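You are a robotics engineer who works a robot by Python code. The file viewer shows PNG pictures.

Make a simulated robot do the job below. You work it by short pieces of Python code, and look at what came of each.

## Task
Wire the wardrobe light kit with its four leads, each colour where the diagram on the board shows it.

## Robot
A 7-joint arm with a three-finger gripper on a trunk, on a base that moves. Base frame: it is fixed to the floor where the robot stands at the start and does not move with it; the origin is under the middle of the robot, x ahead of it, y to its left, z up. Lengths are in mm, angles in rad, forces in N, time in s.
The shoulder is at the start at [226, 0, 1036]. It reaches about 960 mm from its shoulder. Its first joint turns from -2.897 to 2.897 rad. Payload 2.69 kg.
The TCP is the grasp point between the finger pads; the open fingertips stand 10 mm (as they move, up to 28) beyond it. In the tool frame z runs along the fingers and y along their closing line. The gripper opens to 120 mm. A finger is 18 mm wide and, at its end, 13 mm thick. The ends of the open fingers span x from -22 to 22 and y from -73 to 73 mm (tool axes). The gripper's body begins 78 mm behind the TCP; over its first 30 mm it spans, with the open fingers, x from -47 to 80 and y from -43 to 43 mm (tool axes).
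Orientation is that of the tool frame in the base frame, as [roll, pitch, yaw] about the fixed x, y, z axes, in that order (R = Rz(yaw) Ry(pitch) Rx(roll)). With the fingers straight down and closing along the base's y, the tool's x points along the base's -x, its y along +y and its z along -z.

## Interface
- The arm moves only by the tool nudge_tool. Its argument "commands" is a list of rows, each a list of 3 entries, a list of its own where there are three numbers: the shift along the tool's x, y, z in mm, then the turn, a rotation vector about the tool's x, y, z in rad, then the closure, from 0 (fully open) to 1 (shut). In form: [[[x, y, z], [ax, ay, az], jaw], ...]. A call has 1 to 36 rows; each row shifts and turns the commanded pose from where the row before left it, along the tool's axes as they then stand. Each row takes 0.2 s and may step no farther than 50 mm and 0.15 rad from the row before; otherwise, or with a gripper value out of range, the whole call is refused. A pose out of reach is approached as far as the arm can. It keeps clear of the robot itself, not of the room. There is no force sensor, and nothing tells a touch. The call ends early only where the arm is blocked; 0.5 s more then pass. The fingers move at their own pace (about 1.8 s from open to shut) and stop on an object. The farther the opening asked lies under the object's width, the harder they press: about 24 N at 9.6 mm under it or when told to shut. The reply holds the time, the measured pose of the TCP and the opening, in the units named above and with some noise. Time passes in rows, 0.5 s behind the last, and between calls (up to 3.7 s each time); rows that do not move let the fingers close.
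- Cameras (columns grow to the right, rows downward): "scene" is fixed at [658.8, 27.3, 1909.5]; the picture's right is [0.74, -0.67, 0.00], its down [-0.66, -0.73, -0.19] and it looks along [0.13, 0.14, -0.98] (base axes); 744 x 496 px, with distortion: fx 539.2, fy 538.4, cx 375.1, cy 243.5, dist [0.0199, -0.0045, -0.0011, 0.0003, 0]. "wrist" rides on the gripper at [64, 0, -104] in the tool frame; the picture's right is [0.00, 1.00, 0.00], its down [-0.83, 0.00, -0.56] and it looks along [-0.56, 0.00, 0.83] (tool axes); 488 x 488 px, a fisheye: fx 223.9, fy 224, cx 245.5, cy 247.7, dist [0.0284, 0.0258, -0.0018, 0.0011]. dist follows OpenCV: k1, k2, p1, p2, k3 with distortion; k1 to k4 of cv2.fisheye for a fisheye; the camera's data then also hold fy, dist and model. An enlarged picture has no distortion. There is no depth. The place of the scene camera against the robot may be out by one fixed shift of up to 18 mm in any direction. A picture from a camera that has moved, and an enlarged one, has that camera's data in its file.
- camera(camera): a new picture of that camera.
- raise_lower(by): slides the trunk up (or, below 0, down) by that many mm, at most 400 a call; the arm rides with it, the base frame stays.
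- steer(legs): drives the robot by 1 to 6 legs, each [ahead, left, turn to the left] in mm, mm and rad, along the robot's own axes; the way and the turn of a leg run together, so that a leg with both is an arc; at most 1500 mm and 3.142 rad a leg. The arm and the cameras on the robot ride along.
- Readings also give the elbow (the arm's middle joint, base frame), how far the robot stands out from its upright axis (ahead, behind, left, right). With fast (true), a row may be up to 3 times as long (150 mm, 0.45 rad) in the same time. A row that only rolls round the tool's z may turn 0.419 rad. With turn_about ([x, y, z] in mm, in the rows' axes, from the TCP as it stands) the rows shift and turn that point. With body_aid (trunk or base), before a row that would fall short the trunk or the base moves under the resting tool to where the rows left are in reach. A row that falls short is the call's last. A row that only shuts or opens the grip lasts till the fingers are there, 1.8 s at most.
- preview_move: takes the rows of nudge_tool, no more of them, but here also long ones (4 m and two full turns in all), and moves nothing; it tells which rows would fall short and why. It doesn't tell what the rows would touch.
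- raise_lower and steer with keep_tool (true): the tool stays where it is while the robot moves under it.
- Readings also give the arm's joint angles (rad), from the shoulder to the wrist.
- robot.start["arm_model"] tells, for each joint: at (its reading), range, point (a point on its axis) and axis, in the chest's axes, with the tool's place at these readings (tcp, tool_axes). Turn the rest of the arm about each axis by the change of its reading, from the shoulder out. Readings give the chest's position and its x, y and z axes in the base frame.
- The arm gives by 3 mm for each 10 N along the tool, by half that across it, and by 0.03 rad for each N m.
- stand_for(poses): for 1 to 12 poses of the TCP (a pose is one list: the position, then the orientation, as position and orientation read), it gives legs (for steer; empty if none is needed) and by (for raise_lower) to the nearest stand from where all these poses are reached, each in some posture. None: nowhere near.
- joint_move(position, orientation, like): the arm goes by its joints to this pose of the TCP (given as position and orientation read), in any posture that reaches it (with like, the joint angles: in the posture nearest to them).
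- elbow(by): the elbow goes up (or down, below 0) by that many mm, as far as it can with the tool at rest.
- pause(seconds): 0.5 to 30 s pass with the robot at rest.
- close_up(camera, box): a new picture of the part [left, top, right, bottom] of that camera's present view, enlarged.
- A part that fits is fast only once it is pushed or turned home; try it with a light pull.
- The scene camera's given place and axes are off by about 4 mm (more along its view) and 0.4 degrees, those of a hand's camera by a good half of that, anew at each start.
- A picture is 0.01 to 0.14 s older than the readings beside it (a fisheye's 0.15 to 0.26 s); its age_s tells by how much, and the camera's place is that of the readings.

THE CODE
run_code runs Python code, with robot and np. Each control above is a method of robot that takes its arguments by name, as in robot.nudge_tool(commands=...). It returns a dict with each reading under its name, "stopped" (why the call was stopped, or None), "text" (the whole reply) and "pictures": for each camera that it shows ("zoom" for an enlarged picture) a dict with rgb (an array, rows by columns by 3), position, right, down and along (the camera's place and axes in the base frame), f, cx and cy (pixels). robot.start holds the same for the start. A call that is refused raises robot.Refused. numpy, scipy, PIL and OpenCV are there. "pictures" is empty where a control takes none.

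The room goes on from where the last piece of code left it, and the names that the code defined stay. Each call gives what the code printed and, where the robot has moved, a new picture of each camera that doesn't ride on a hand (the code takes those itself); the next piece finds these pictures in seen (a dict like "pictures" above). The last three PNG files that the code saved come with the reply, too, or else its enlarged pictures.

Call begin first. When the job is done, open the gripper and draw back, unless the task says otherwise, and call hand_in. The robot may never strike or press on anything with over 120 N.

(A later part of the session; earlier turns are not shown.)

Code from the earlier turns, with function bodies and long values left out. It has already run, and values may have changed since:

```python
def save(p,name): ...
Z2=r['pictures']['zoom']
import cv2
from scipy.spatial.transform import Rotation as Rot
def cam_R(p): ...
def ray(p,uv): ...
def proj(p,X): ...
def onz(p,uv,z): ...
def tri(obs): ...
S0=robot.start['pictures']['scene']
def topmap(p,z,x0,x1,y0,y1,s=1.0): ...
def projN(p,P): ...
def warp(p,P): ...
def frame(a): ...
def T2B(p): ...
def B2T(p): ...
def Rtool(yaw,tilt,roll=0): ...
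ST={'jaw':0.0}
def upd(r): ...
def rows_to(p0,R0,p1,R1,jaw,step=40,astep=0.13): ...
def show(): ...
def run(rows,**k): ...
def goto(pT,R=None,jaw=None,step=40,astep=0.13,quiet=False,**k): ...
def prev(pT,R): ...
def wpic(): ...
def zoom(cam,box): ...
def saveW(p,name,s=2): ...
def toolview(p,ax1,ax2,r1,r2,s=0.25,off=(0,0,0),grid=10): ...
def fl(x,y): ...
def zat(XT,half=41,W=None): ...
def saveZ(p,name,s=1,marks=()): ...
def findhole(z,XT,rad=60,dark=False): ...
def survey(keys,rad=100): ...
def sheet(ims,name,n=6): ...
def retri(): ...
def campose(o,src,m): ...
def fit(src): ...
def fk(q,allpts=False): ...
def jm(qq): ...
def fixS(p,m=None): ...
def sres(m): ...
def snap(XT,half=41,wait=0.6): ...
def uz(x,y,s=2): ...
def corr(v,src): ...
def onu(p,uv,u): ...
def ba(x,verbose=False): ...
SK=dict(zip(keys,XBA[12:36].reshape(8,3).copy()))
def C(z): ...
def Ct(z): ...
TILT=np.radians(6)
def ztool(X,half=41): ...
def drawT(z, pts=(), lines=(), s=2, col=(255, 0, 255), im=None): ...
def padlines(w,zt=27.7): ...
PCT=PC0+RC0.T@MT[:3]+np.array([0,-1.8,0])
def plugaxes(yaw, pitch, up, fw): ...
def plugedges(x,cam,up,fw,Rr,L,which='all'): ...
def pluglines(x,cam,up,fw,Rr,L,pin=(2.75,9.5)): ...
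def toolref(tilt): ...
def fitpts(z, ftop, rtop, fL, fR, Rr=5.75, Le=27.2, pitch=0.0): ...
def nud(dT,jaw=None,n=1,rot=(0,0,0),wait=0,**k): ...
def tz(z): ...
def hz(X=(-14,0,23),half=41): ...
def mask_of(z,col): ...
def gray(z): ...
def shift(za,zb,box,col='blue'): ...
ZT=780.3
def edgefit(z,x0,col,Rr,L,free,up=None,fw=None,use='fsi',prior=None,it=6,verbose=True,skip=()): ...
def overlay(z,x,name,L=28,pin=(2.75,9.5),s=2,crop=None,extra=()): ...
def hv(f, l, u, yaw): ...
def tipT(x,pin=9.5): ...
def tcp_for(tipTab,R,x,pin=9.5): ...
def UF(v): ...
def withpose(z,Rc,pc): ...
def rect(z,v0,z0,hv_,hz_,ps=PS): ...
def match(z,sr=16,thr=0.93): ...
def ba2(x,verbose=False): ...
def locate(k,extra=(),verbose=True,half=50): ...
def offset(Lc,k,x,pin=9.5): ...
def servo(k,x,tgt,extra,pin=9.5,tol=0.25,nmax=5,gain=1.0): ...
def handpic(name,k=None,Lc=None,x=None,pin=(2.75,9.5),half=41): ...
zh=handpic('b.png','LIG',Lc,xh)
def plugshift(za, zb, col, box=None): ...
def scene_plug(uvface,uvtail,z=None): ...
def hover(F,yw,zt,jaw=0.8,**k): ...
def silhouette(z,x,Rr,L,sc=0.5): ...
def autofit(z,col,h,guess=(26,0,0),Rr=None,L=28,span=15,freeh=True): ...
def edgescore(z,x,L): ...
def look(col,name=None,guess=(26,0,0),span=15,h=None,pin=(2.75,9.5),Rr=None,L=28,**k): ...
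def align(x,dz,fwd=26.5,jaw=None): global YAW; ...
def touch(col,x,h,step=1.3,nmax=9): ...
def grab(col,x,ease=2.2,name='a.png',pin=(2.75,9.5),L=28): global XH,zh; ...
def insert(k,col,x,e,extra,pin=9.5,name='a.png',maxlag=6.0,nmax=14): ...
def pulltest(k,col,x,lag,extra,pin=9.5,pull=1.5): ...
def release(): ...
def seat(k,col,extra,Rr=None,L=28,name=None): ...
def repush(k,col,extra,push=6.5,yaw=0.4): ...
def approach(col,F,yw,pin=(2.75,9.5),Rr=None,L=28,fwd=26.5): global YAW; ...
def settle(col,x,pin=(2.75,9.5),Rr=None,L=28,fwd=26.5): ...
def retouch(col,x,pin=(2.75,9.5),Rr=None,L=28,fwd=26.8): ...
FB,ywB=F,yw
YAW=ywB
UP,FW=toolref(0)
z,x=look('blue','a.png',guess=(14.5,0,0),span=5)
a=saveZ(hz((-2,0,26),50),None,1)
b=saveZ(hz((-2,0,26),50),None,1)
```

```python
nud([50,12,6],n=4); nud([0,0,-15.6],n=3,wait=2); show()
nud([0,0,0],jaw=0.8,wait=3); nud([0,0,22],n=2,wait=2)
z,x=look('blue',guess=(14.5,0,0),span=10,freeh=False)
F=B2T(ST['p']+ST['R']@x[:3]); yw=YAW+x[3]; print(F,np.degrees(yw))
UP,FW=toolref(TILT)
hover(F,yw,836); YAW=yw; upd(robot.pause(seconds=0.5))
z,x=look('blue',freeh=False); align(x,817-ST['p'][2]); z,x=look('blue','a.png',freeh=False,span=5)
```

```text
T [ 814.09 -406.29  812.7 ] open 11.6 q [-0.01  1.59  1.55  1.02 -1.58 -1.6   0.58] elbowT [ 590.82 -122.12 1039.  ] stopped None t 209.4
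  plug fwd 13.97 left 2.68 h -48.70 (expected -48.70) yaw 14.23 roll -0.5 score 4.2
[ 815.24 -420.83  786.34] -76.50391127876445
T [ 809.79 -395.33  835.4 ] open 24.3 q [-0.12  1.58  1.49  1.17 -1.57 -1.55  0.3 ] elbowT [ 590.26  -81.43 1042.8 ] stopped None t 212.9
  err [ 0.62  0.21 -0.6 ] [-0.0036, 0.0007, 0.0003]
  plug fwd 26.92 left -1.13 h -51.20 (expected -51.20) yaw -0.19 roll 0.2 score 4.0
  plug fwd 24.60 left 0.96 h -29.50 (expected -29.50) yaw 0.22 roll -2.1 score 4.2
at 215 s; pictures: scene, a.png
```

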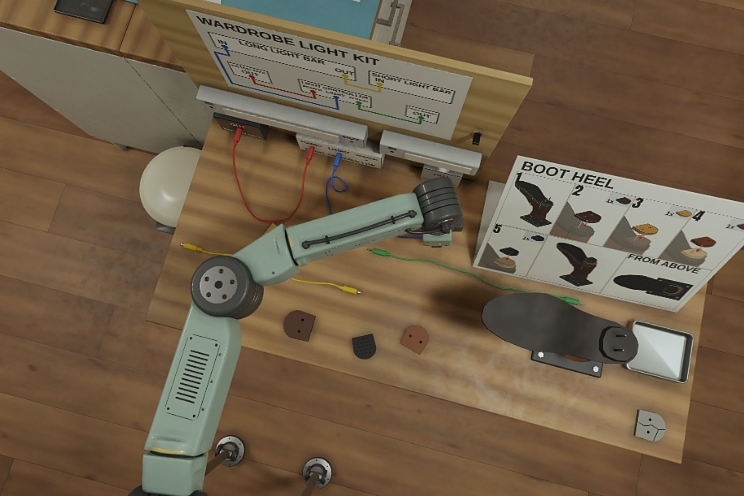

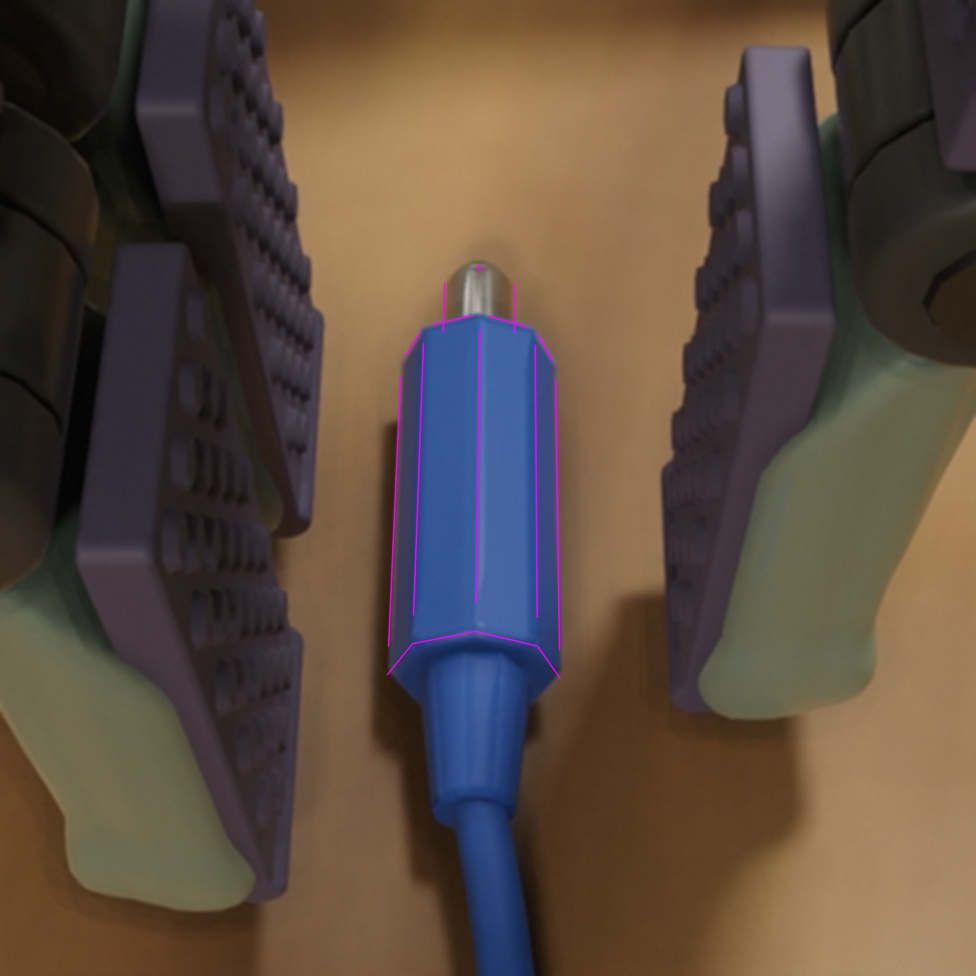

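```python
def take(col,x,pin=(2.75,9.5),Rr=None,L=28,lo=25.9,hi=28.3):
    x=settle(col,x,pin,Rr,L,fwd=26.8)
    for i in range(2):
        if lo<np.dot(x[:3],FW)<hi and abs(x[1])<1.6: return grab(col,x,pin=pin,L=L)
        x=retouch(col,x,pin,Rr,L,fwd=27)
    if lo<np.dot(x[:3],FW)<hi and abs(x[1])<1.6: return grab(col,x,pin=pin,L=L)
    print('not gripped'); return None
xh=take('blue',x)
```

```text
plug fwd 28.11 left -0.10 h -29.10 (expected -29.10) yaw -0.09 roll -2.0 score 4.1
   down 0 [0.19 5.14] 0.999 813.7 -198.7
   down 1 [ 0.33 10.25] 0.999 811.0 -198.7
   down 2 [0.35 5.26] 0.999 810.1 -198.7
   down 3 [-0.38  0.72] 0.999 810.0 -198.7
   down 4 [-0.21  0.29] 0.999 810.0 -198.7
  plug fwd 27.60 left -0.09 h -23.60 (expected -23.60) yaw -0.08 roll -1.9 score 4.0
  on closing [-1.81  1.78] 0.9962265491485596 open 12.0
  after lift [-1.69  1.74] 0.9947814345359802 open 12.0
fit face [-25.25  -0.38  26.38] h -23.6 fwd 27.87 yaw/pitch/roll [-1.4   0.   -2.02] R 5.872 mad 0.24
at 222 s; pictures: scene, b.png, a.png
```

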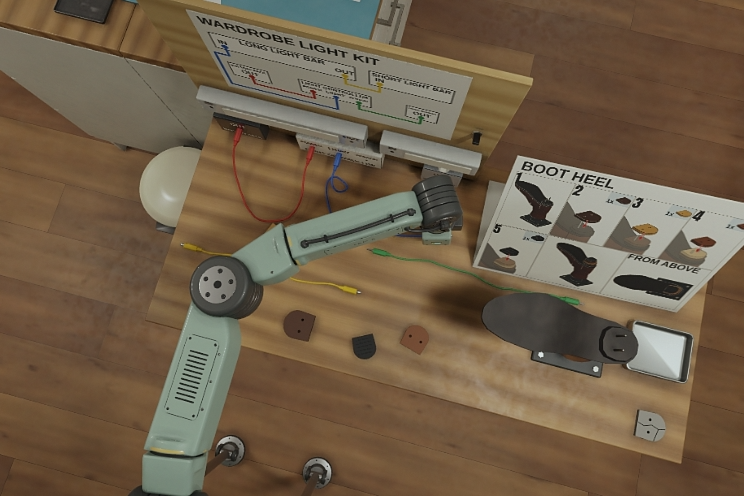

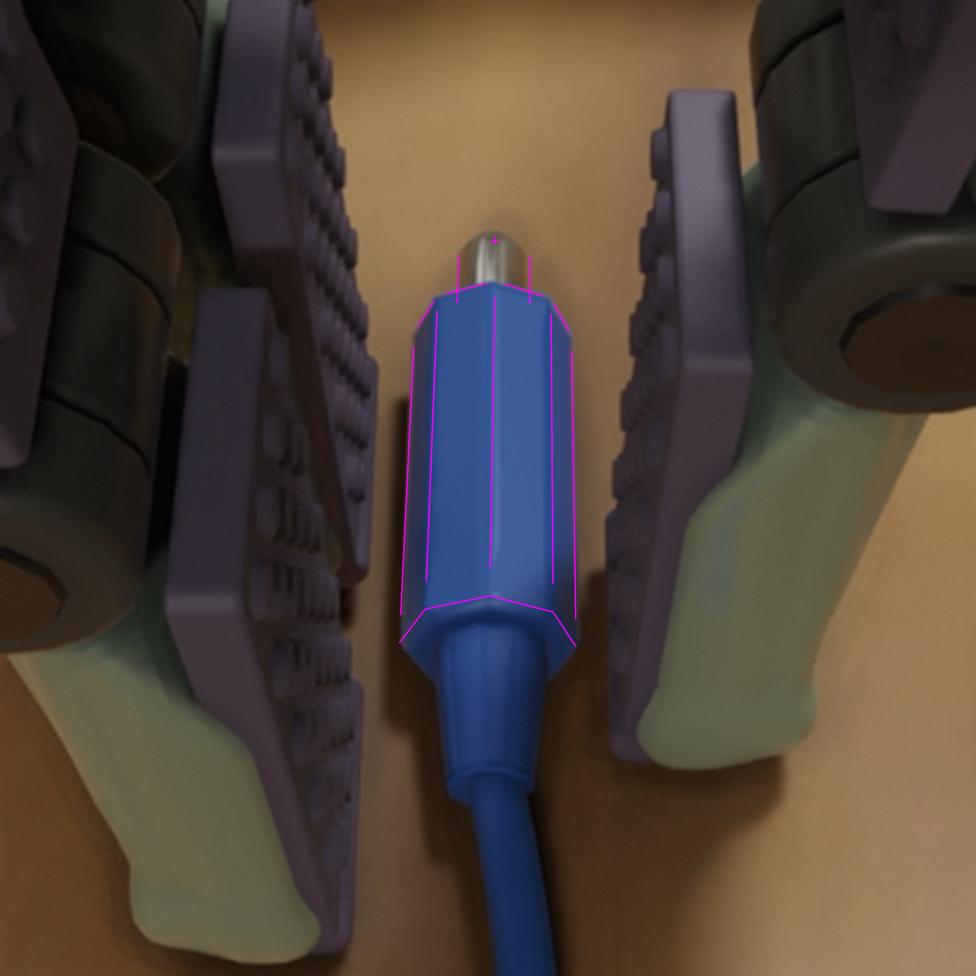

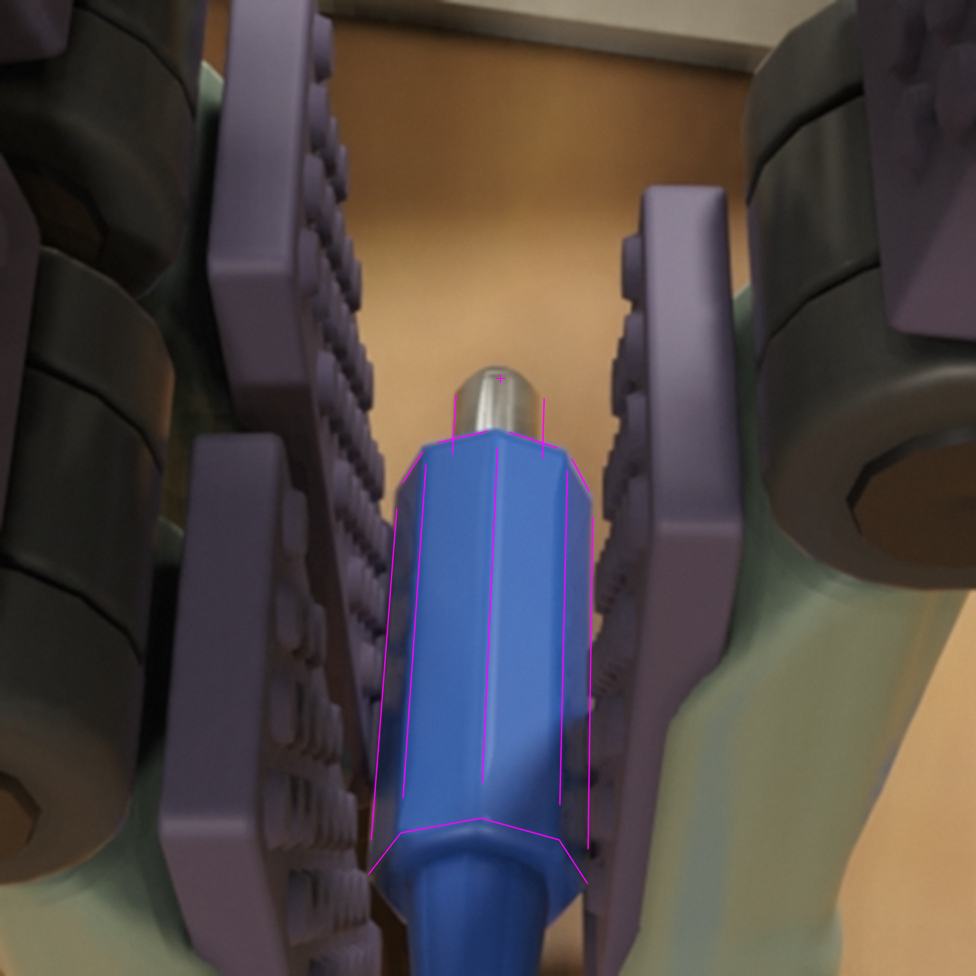

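```python
goto([790,-360,920],Rtool(np.radians(-70),TILT),step=25,quiet=True)
goto([705,-260,995],Rtool(np.radians(-45),TILT),step=25,astep=0.1,quiet=True)
goto([690,-110,1020],Rtool(np.radians(-20),TILT),step=25,astep=0.1,quiet=True)
saveW(wpic(),'a.png'); save(zoom('scene',[200,110,440,280]),'b.png')
```

```text
at 227 s; pictures: scene, a.png, b.png
```

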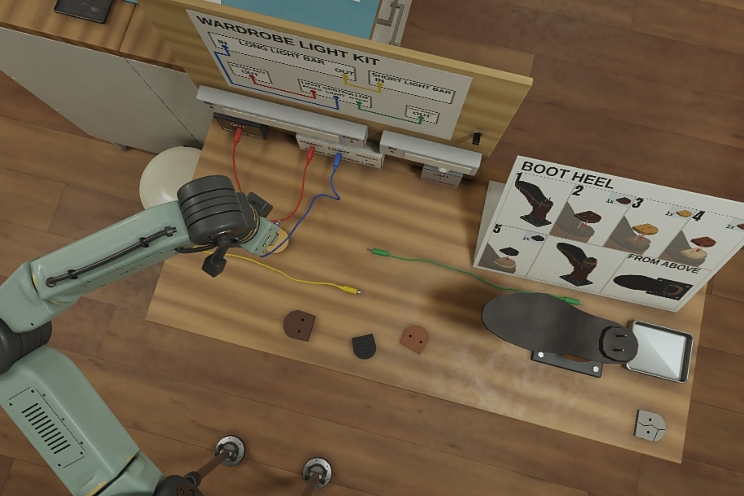

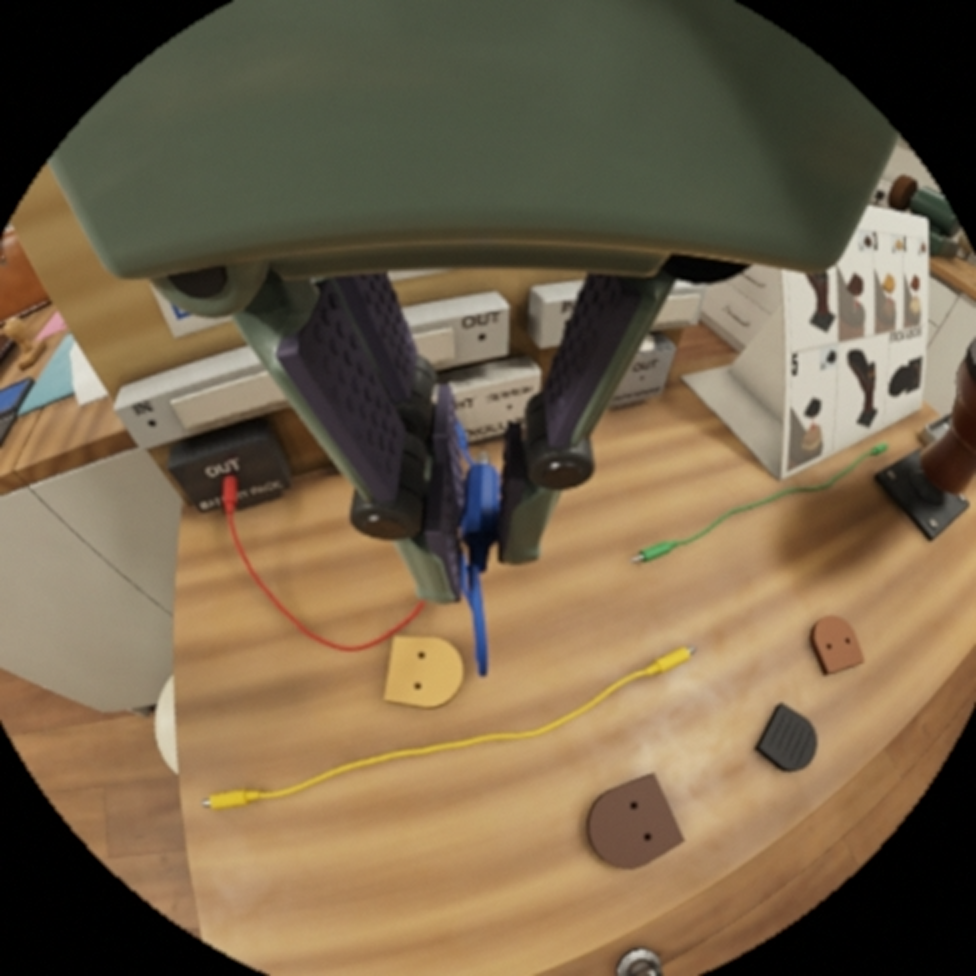

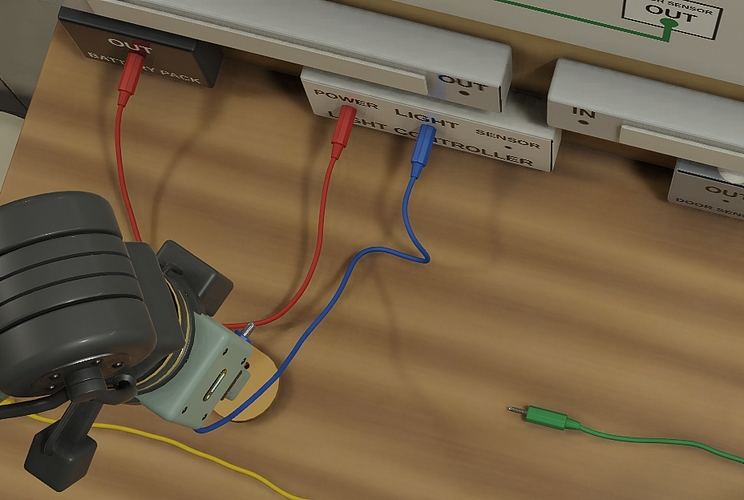

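```python
goto([755,30,1005],Rtool(np.radians(0),TILT),step=25,astep=0.1,quiet=True)
Rins=Rtool(np.radians(1.2),TILT)
goto(tcp_for(SK['LIN']+[-35,0,15],Rins,xh),Rins,step=25,astep=0.1)
saveW(wpic(),'a.png')
z=handpic(None); print('plug shift',plugshift(zh,z,'blue'))
EXL=[(0,-40,-90),(0,-220,-85)]
Lc,e=servo('LIN',xh,[-12,0,0],EXL,nmax=1)
Lc,e=servo('LIN',xh,[-4,0,0.3],EXL,nmax=3,tol=0.4,gain=0.8)
z=handpic('b.png','LIN',Lc,xh); print('plug shift',plugshift(zh,z,'blue'))
```

```text
T [851.32  87.14 952.2 ] open 12.0 q [-0.86  1.74  1.41  1.14 -1.63 -1.69 -0.3 ] elbowT [ 480.41  154.11 1105.6 ] stopped None t 230.9
  err [ 1.58 -1.45 -0.84] [0.0009, -0.0013, 0.0033]
plug shift (array([-0.82,  0.84], dtype=float32), 0.9478768110275269)
  loc n 67 med px 0.09 d [ 0.09  0.07 -0.79] [-1.64 -0.8   2.51] tcp vis-read [-0.16  2.9  -1.25]
  tip - socket [-33.62   1.44  12.84] axis yaw/pitch deg [-0.17 -0.1 ]
  loc n 66 med px 0.09 d [-1.18 -1.07  1.45] [ 1.87 -2.59 -1.33] tcp vis-read [-0.39  2.5   2.31]
  tip - socket [-11.61  -0.34   1.22] axis yaw/pitch deg [-0.21  0.07]
  loc n 66 med px 0.09 d [-1.17 -1.07  1.45] [ 1.85 -2.59 -1.33] tcp vis-read [-0.39  2.5   2.31]
  tip - socket [-11.61  -0.34   1.22] axis yaw/pitch deg [-0.21  0.07]
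  loc n 67 med px 0.1 d [-1.   -0.57 -0.22] [ 1.61 -2.73  0.48] tcp vis-read [-0.14  1.56  0.23]
  tip - socket [-6.02 -0.22 -0.27] axis yaw/pitch deg [-0.16  0.07]
  loc n 65 med px 0.09 d [-1.79 -0.22 -0.68] [ 1.9  -2.4   0.75] tcp vis-read [-0.83  2.55  0.19]
  tip - socket [-4.95 -0.02  0.79] axis yaw/pitch deg [-0.16  0.07]
  loc n 64 med px 0.12 d [-1.18 -0.61  0.75] [ 2.76 -2.29 -1.05] tcp vis-read [0.09 1.64 0.45]
  tip - socket [-3.97  0.23 -0.32] axis yaw/pitch deg [-0.2  0.1]
plug shift (array([-0.67,  0.17], dtype=float32), 0.9778631329536438)
at 235 s; pictures: scene, a.png, b.png
```

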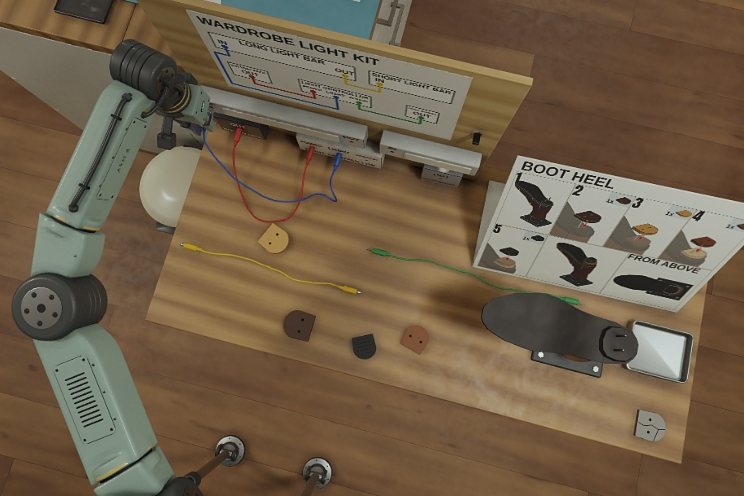

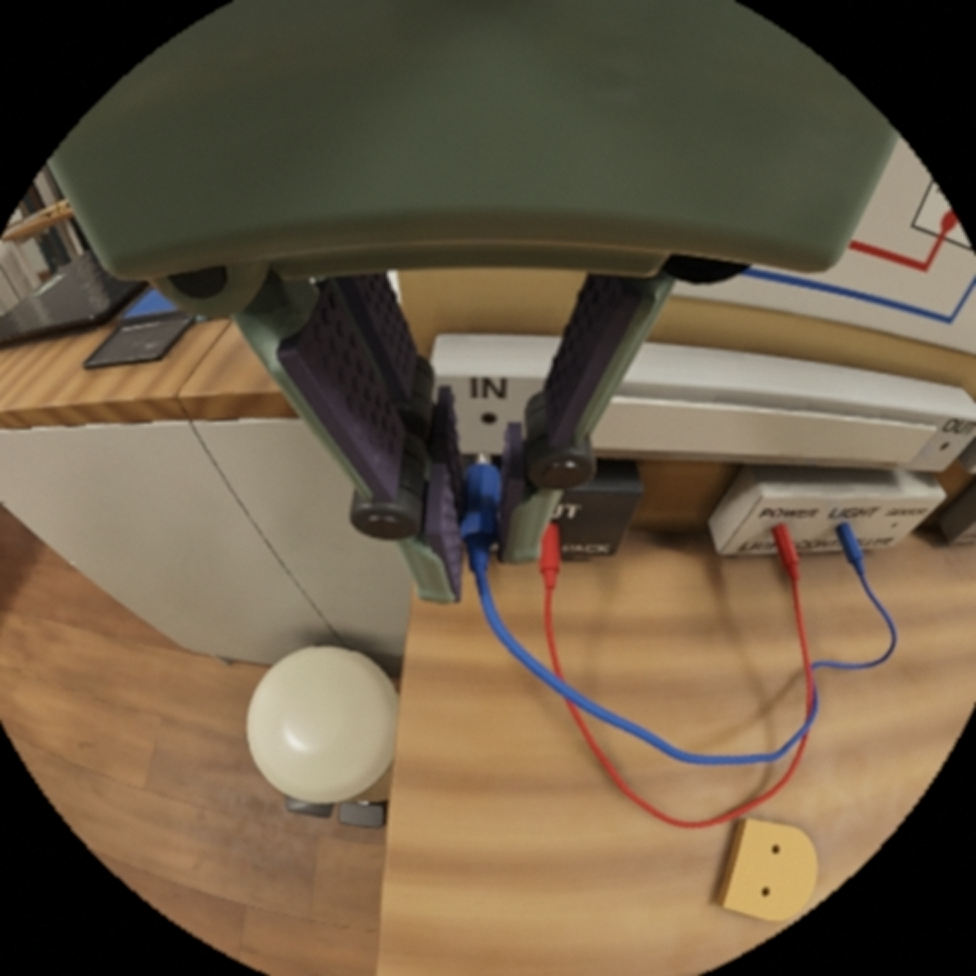

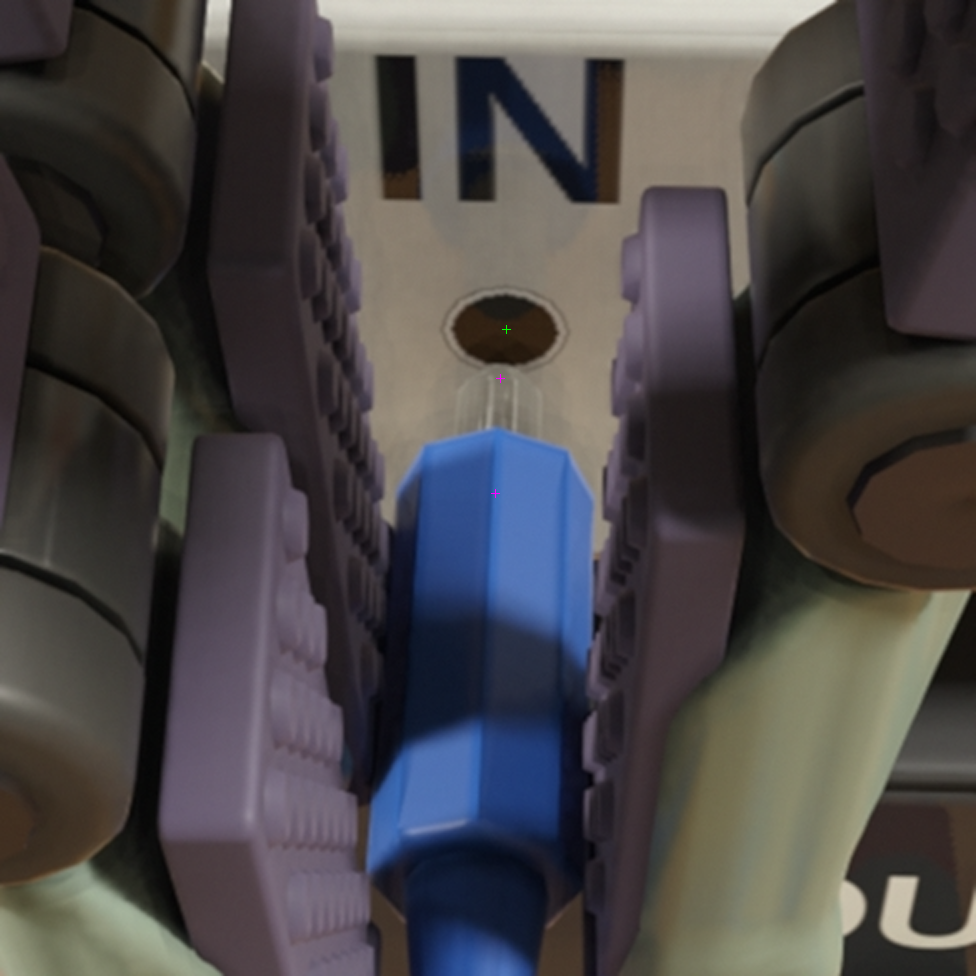

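```python
e,lag=insert('LIN','blue',xh,e-[0,0,0.3],EXL)
```

```text
tip - socket [-2.82 -0.49  0.81] axis yaw/pitch deg [-0.2   0.11]
   step 0 lag 1.2 plug px [0.04 0.04] 1.0 n 63 None
  tip - socket [-0.12  0.19 -0.04] axis yaw/pitch deg [-0.15  0.14]
   step 1 lag 0.8 plug px [-0.95  1.87] 0.998 n 59 None
  tip - socket [ 1.19  0.12 -0.06] axis yaw/pitch deg [-0.13  0.01]
   step 2 lag 1.7 plug px [-0.87  1.9 ] 0.998 n 57 None
  tip - socket [ 3.11  0.16 -0.05] axis yaw/pitch deg [-0.13 -0.22]
   step 3 lag 2.1 plug px [-0.86  2.  ] 0.994 n 55 None
  tip - socket [ 4.29  0.16 -0.12] axis yaw/pitch deg [-0.19 -0.47]
   step 4 lag 3.2 plug px [-0.9   1.98] 0.997 n 53 None
  tip - socket [ 6.85  0.12 -0.15] axis yaw/pitch deg [-0.29 -0.48]
   step 5 lag 3.0 plug px [-0.92  1.82] 0.998 n 54 None
  tip - socket [8.81 0.13 0.06] axis yaw/pitch deg [-0.24 -0.46]
   step 6 lag 3.3 plug px [-1.1   2.54] 0.994 n 53 None
  tip - socket [8.76 0.13 0.11] axis yaw/pitch deg [-0.31 -0.63]
   step 7 lag 4.9 plug px [-1.13  2.38] 0.994 n 52 None
  tip - socket [ 8.97  0.08 -0.08] axis yaw/pitch deg [-0.24 -0.96]
   step 8 lag 6.2 plug px [-0.64  2.2 ] 0.994 n 53 None
lag limit
at 243 s; pictures: scene, a.png
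```

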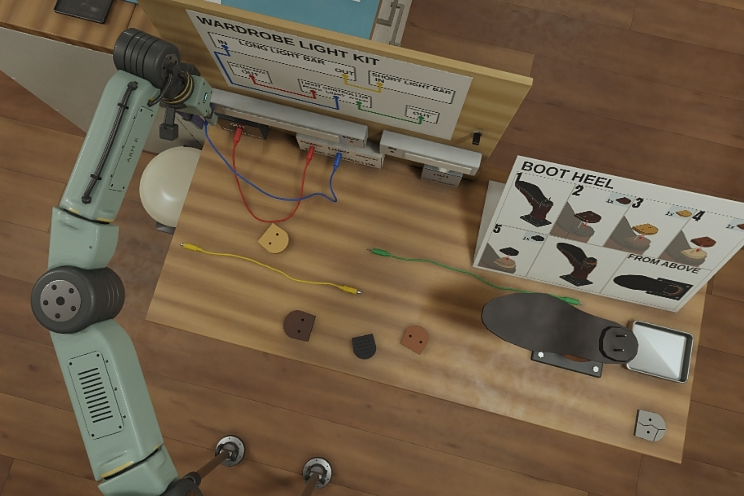

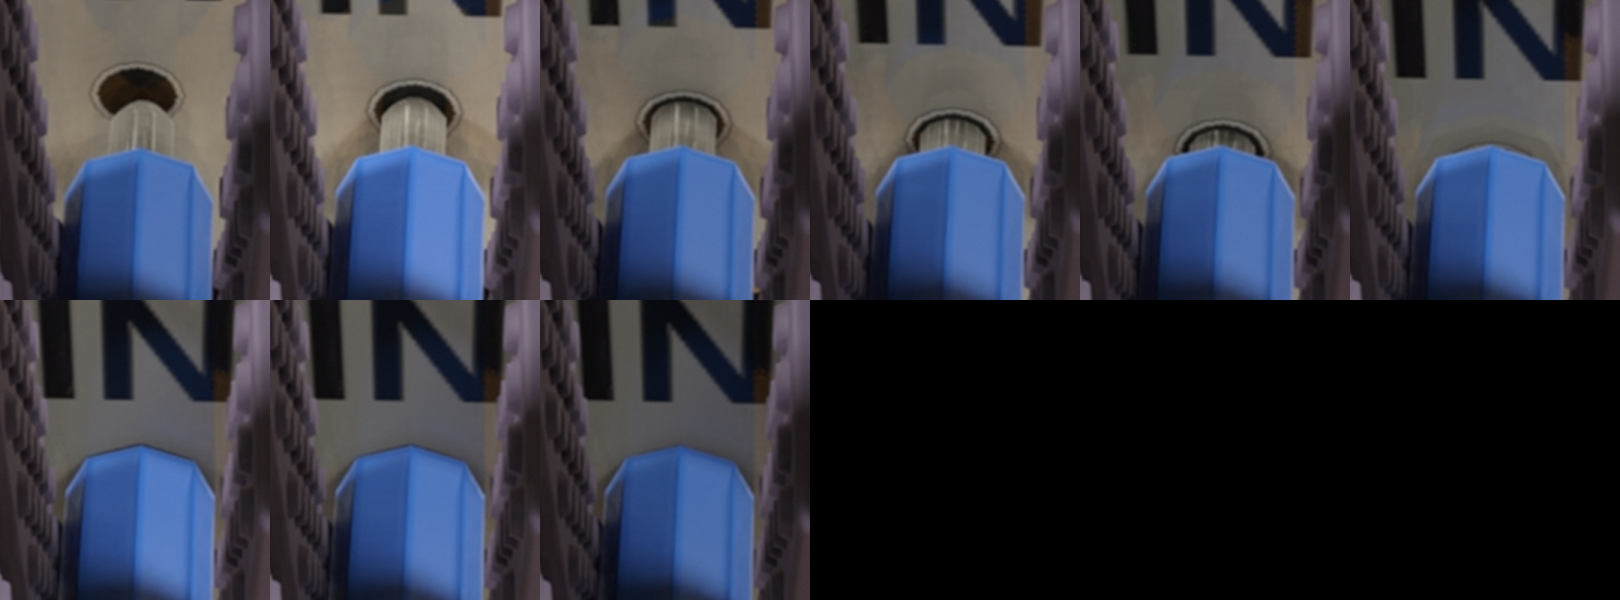

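```python
m=pulltest('LIN','blue',xh,lag,EXL,pull=2.0)
if m>-0.5:
    release(); seat('LIN','blue',EXL,name='c.png')
    goto([800,40,1000],Rtool(0,TILT),quiet=True)
    Zs=fixS(zoom('scene',[340,215,464,298])); 
    m_=mask_of(Zs,'green')>0; m_=cv2.morphologyEx(m_.astype(np.uint8),cv2.MORPH_OPEN,cv2.getStructuringElement(cv2.MORPH_ELLIPSE,(25,25)))
    ys,xs=np.nonzero(m_); print('green body centre',xs.mean(),ys.mean(),B2T(onz(Zs,(xs.mean(),ys.mean()),ZT+6)))
    save(Zs,'b.png')
```

```text
tip - socket [ 8.97  0.08 -0.08] axis yaw/pitch deg [-0.24 -0.96]
  tip - socket [ 8.9  -0.02  0.2 ] axis yaw/pitch deg [-0.16  0.41]
  pull: hand moved -0.08 plug px [0.43 0.03]
T [870.92  88.39 958.3 ] open 23.7 q [-0.79  1.75  1.41  1.01 -1.62 -1.7  -0.24] elbowT [ 500.2   133.22 1108.9 ] stopped None t 247.7
  loc n 66 med px 0.09 d [-0.91 -0.94 -1.2 ] [ 4.36 -2.44  0.18] tcp vis-read [-0.58  1.92  0.19]
  seat LIN [-0.01  0.11  0.01] roll -1.131932966992907
green body centre 239.07849580138736 224.34757210660825 [ 747.72 -293.22  786.3 ]
at 249 s; pictures: scene, c.png, b.png
```

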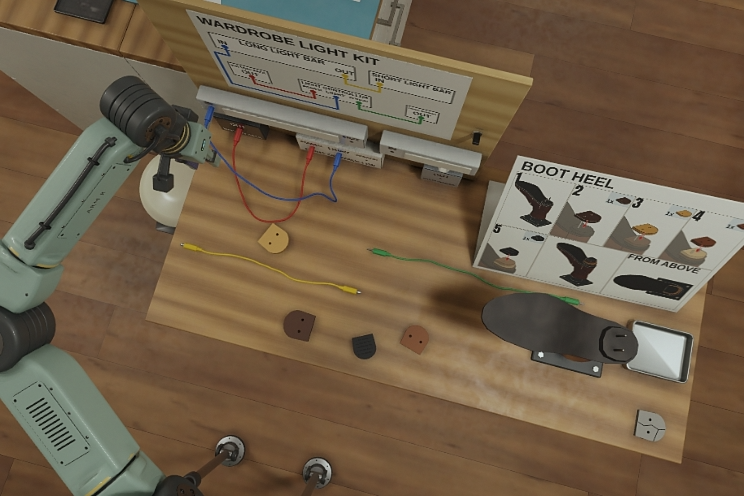

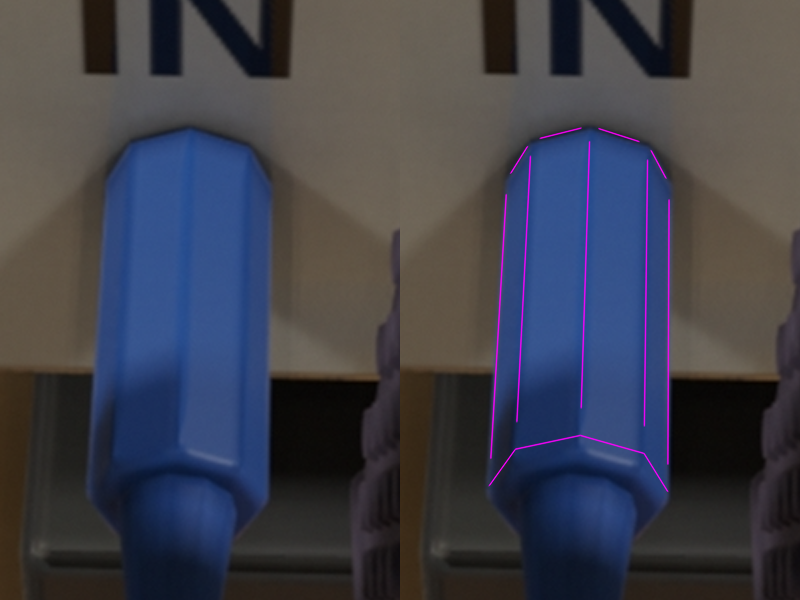

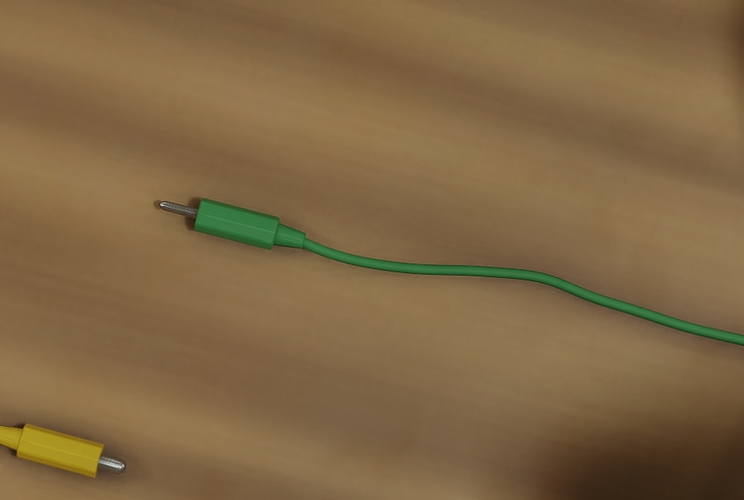

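```python
F,yw=scene_plug((197,213),(277,233),Zs); print(F,np.degrees(yw))
goto([750,-150,960],Rtool(np.radians(45),TILT),quiet=True)
prev([F[0],F[1]-26,812],Rtool(yw,TILT))
PG=(1.75,14.0)
x=approach('green',F,yw,pin=PG)
```

```text
[ 747.96 -278.08  786.3 ] 90.15026435045725
every row is in reach
T [ 746.99 -303.49  835.4 ] open 23.7 q [-0.32  1.78  1.7   1.52 -1.75 -1.54 -2.74] elbowT [ 573.11  -13.35 1107.5 ] stopped None t 253.4
  err [-1.03  0.58  0.4 ] [0.0024, 0.0067, -0.0022]
  plug fwd 25.95 left 0.41 h -49.50 (expected -49.50) yaw -0.34 roll 5.4 score 3.1
  plug fwd 26.48 left 0.41 h -30.40 (expected -30.40) yaw -0.36 roll 3.1 score 3.1
at 255 s; pictures: scene, a.png
```

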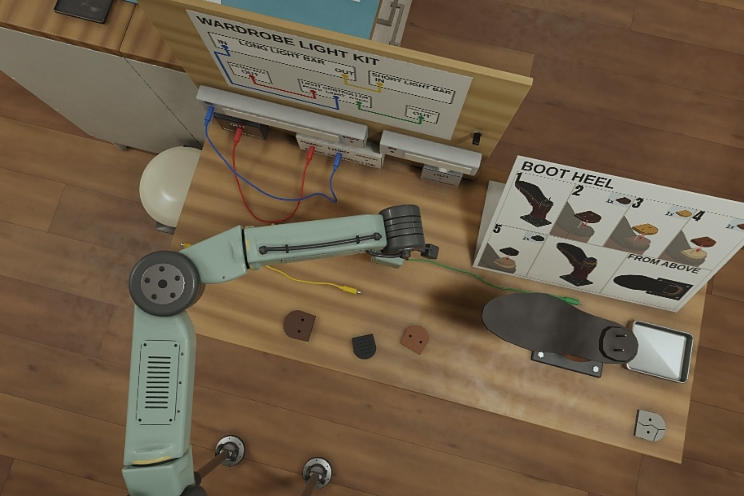

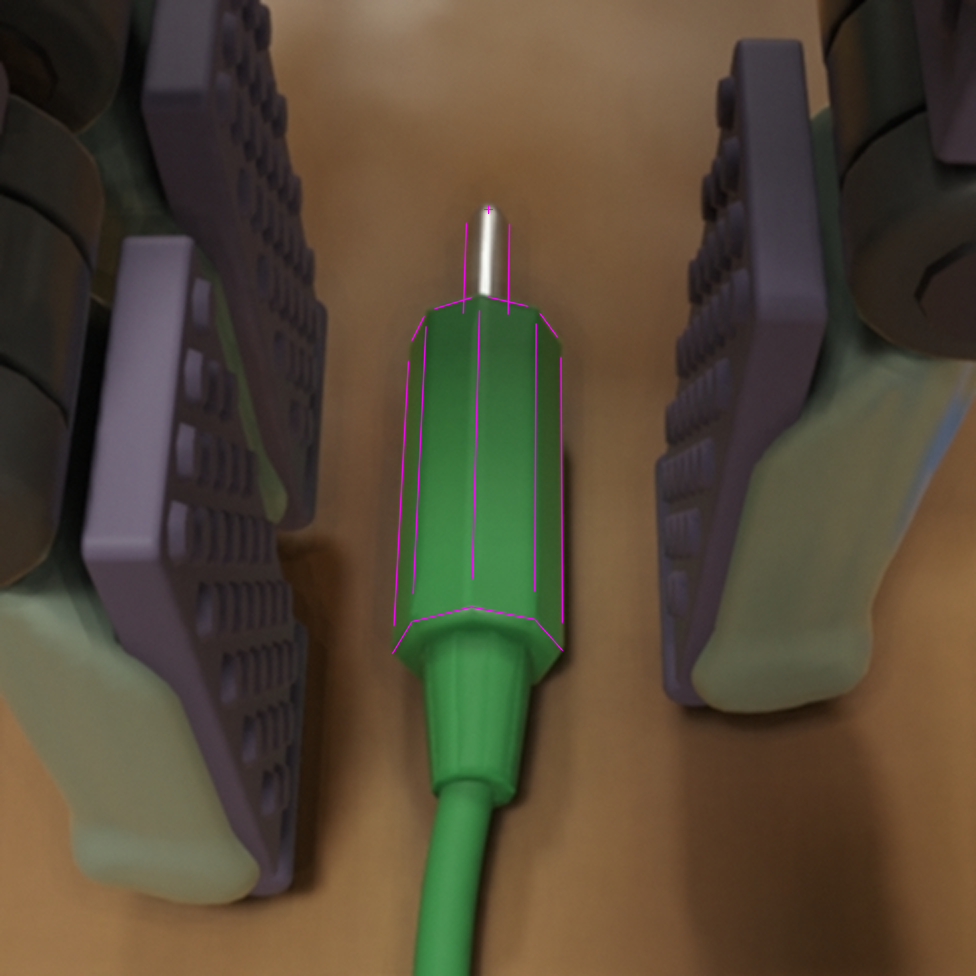

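```python
def deepen(x,h):
    x=x.copy(); d=x[:3]-PCT; x[:3]=PCT+d*(h-np.dot(PCT,UP))/np.dot(d,UP); return x
xh=take('green',x,pin=PG,hi=27.8,lo=25.6)
if xh is not None: xh=deepen(xh,-24.05); XH=xh; print(xh[:3],np.dot(xh[:3],FW))
```

```text
plug fwd 27.51 left 0.38 h -26.90 (expected -26.90) yaw -0.73 roll -38.1 score 3.1
   down 0 [0.09 4.53] 0.998 810.4 -198.7
   down 1 [-0.11  4.59] 0.998 808.9 -198.7
   down 2 [-0.27  1.5 ] 0.998 808.7 -198.7
   down 3 [-0.29  0.51] 0.997 808.6 -198.7
   down 4 [-0.03  0.34] 0.998 808.6 -198.7
  plug fwd 26.92 left 0.28 h -23.60 (expected -23.60) yaw -0.63 roll 6.7 score 3.0
  on closing [-2.05  2.97] 0.9908275008201599 open 12.0
  after lift [-2.33  3.  ] 0.9905617833137512 open 12.0
fit face [-24.77  -0.32  26.34] h -23.6 fwd 27.39 yaw/pitch/roll [-0.97  0.   12.8 ] R 5.872 mad 0.22
[-25.1   -0.32  26.82] 27.768557368318294
at 262 s; pictures: scene, b.png, a.png
```

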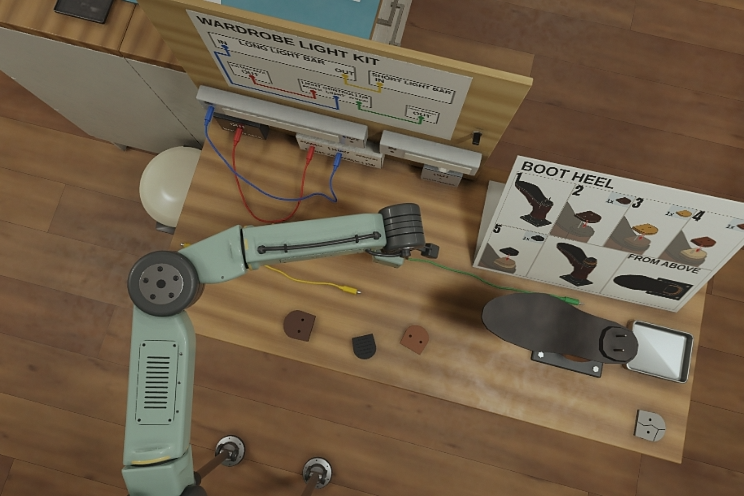

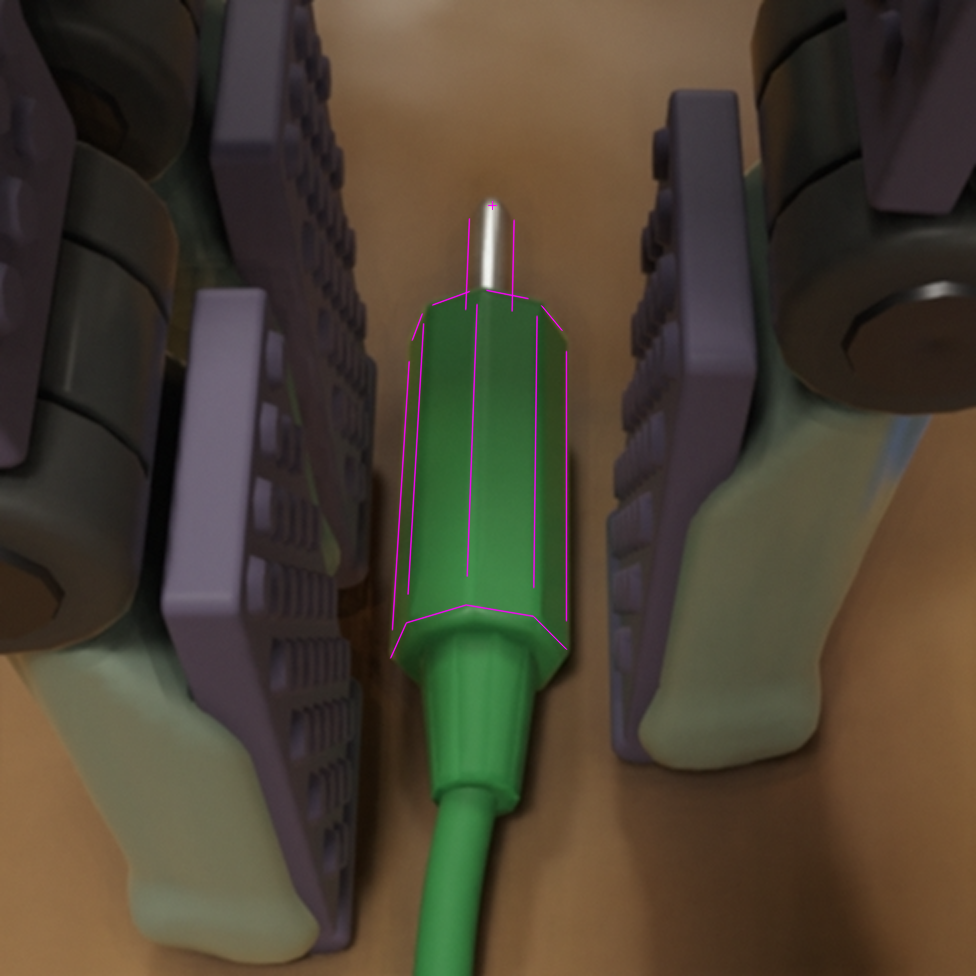

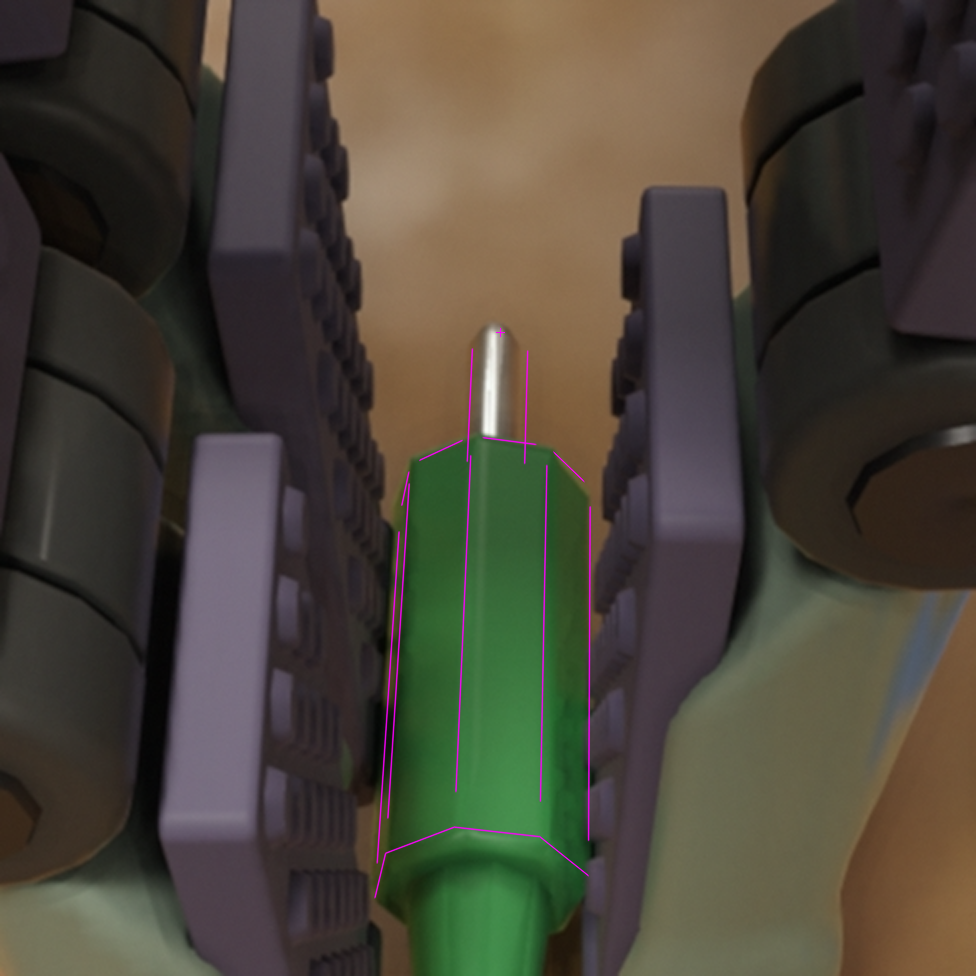

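```python
xh=deepen(xh,-23.85); xh[1]+=0.2; XH=xh
Ry=Rtool(np.radians(88),TILT)
goto([738,-260,880],Ry,step=15,quiet=True)
goto([733,-160,920],Ry,step=15,quiet=True)
a=zoom('scene',[400,220,610,360]); save(a,'a.png')
goto([733,-90,940],Ry,step=15,quiet=True)
b=fixS(zoom('scene',[340,200,550,340])); save(b,'b.png')
```

```text
at 267 s; pictures: scene, a.png, b.png
```

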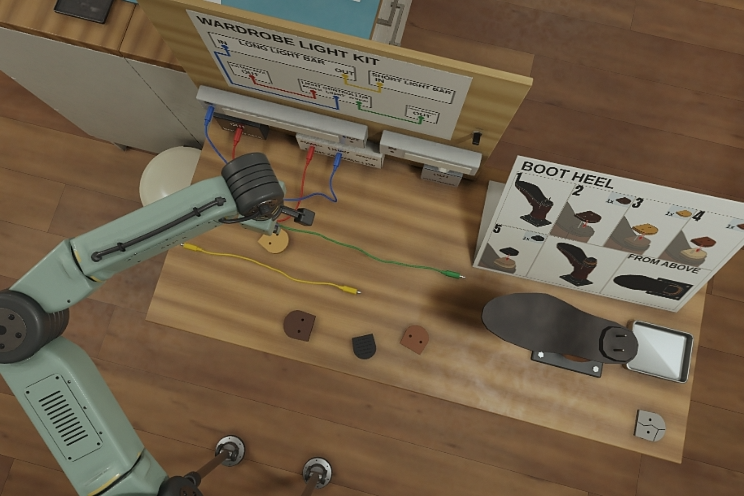

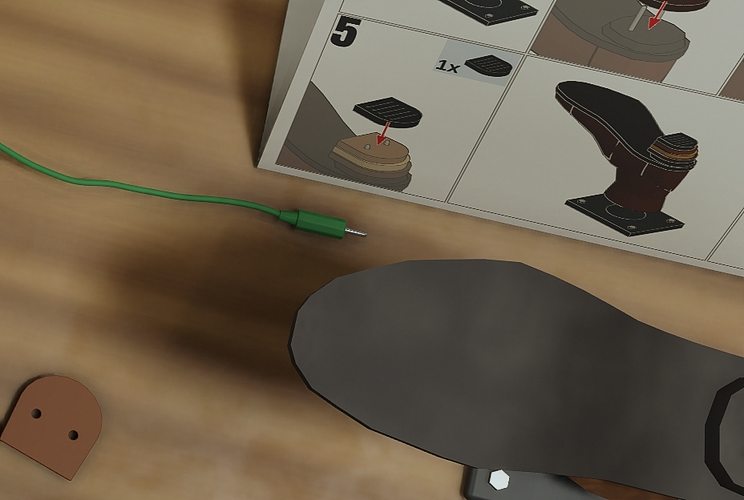

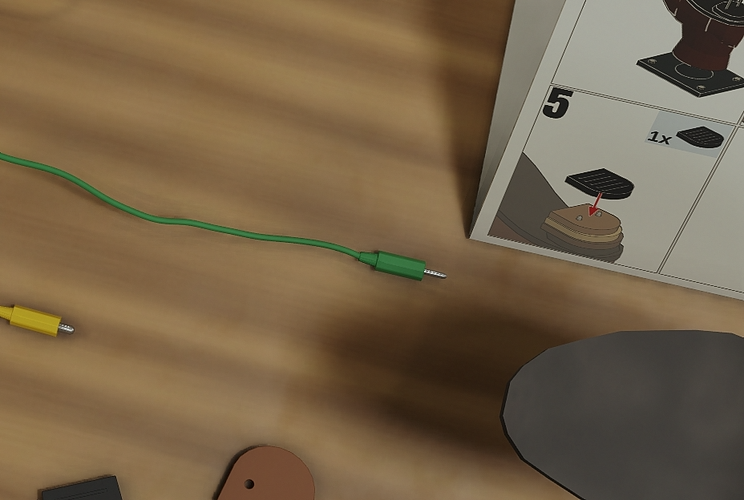

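```python
goto([738,-25,950],Ry,step=15,quiet=True)
goto([790,-70,985],Rtool(np.radians(25),TILT),step=15,astep=0.1,quiet=True)
goto([835,-170,960],Rtool(np.radians(0),TILT),step=20,astep=0.1,quiet=True)
Rins=Rtool(np.radians(0.8),TILT)
goto(tcp_for(SK['SEN']+[-30,0,30],Rins,xh,14),Rins,step=20,astep=0.1)
saveW(wpic(),'a.png')
z=handpic(None); print('plug shift',plugshift(zh,z,'green'))
EXS=[(0,-150,0)]
Lc=locate('SEN',EXS); e=offset(Lc,'SEN',xh,14)
```

```text
T [ 852.6  -218.99  883.1 ] open 12.0 q [-0.44  1.72  1.54  1.29 -1.62 -1.58 -0.86] elbowT [ 564.89   24.59 1087.1 ] stopped None t 274.4
  err [2.77 0.38 0.04] [-0.0047, 0.0017, -0.0006]
plug shift (array([-0.82,  0.19], dtype=float32), 0.9695297479629517)
  loc n 23 med px 0.05 d [-0.53 -0.33  0.17] [ 8.31 -3.3  -2.45] tcp vis-read [-0.36  2.9  -0.04]
  tip - socket [-27.55   3.49  30.07] axis yaw/pitch deg [0.04 0.09]
at 275 s; pictures: scene, a.png
```

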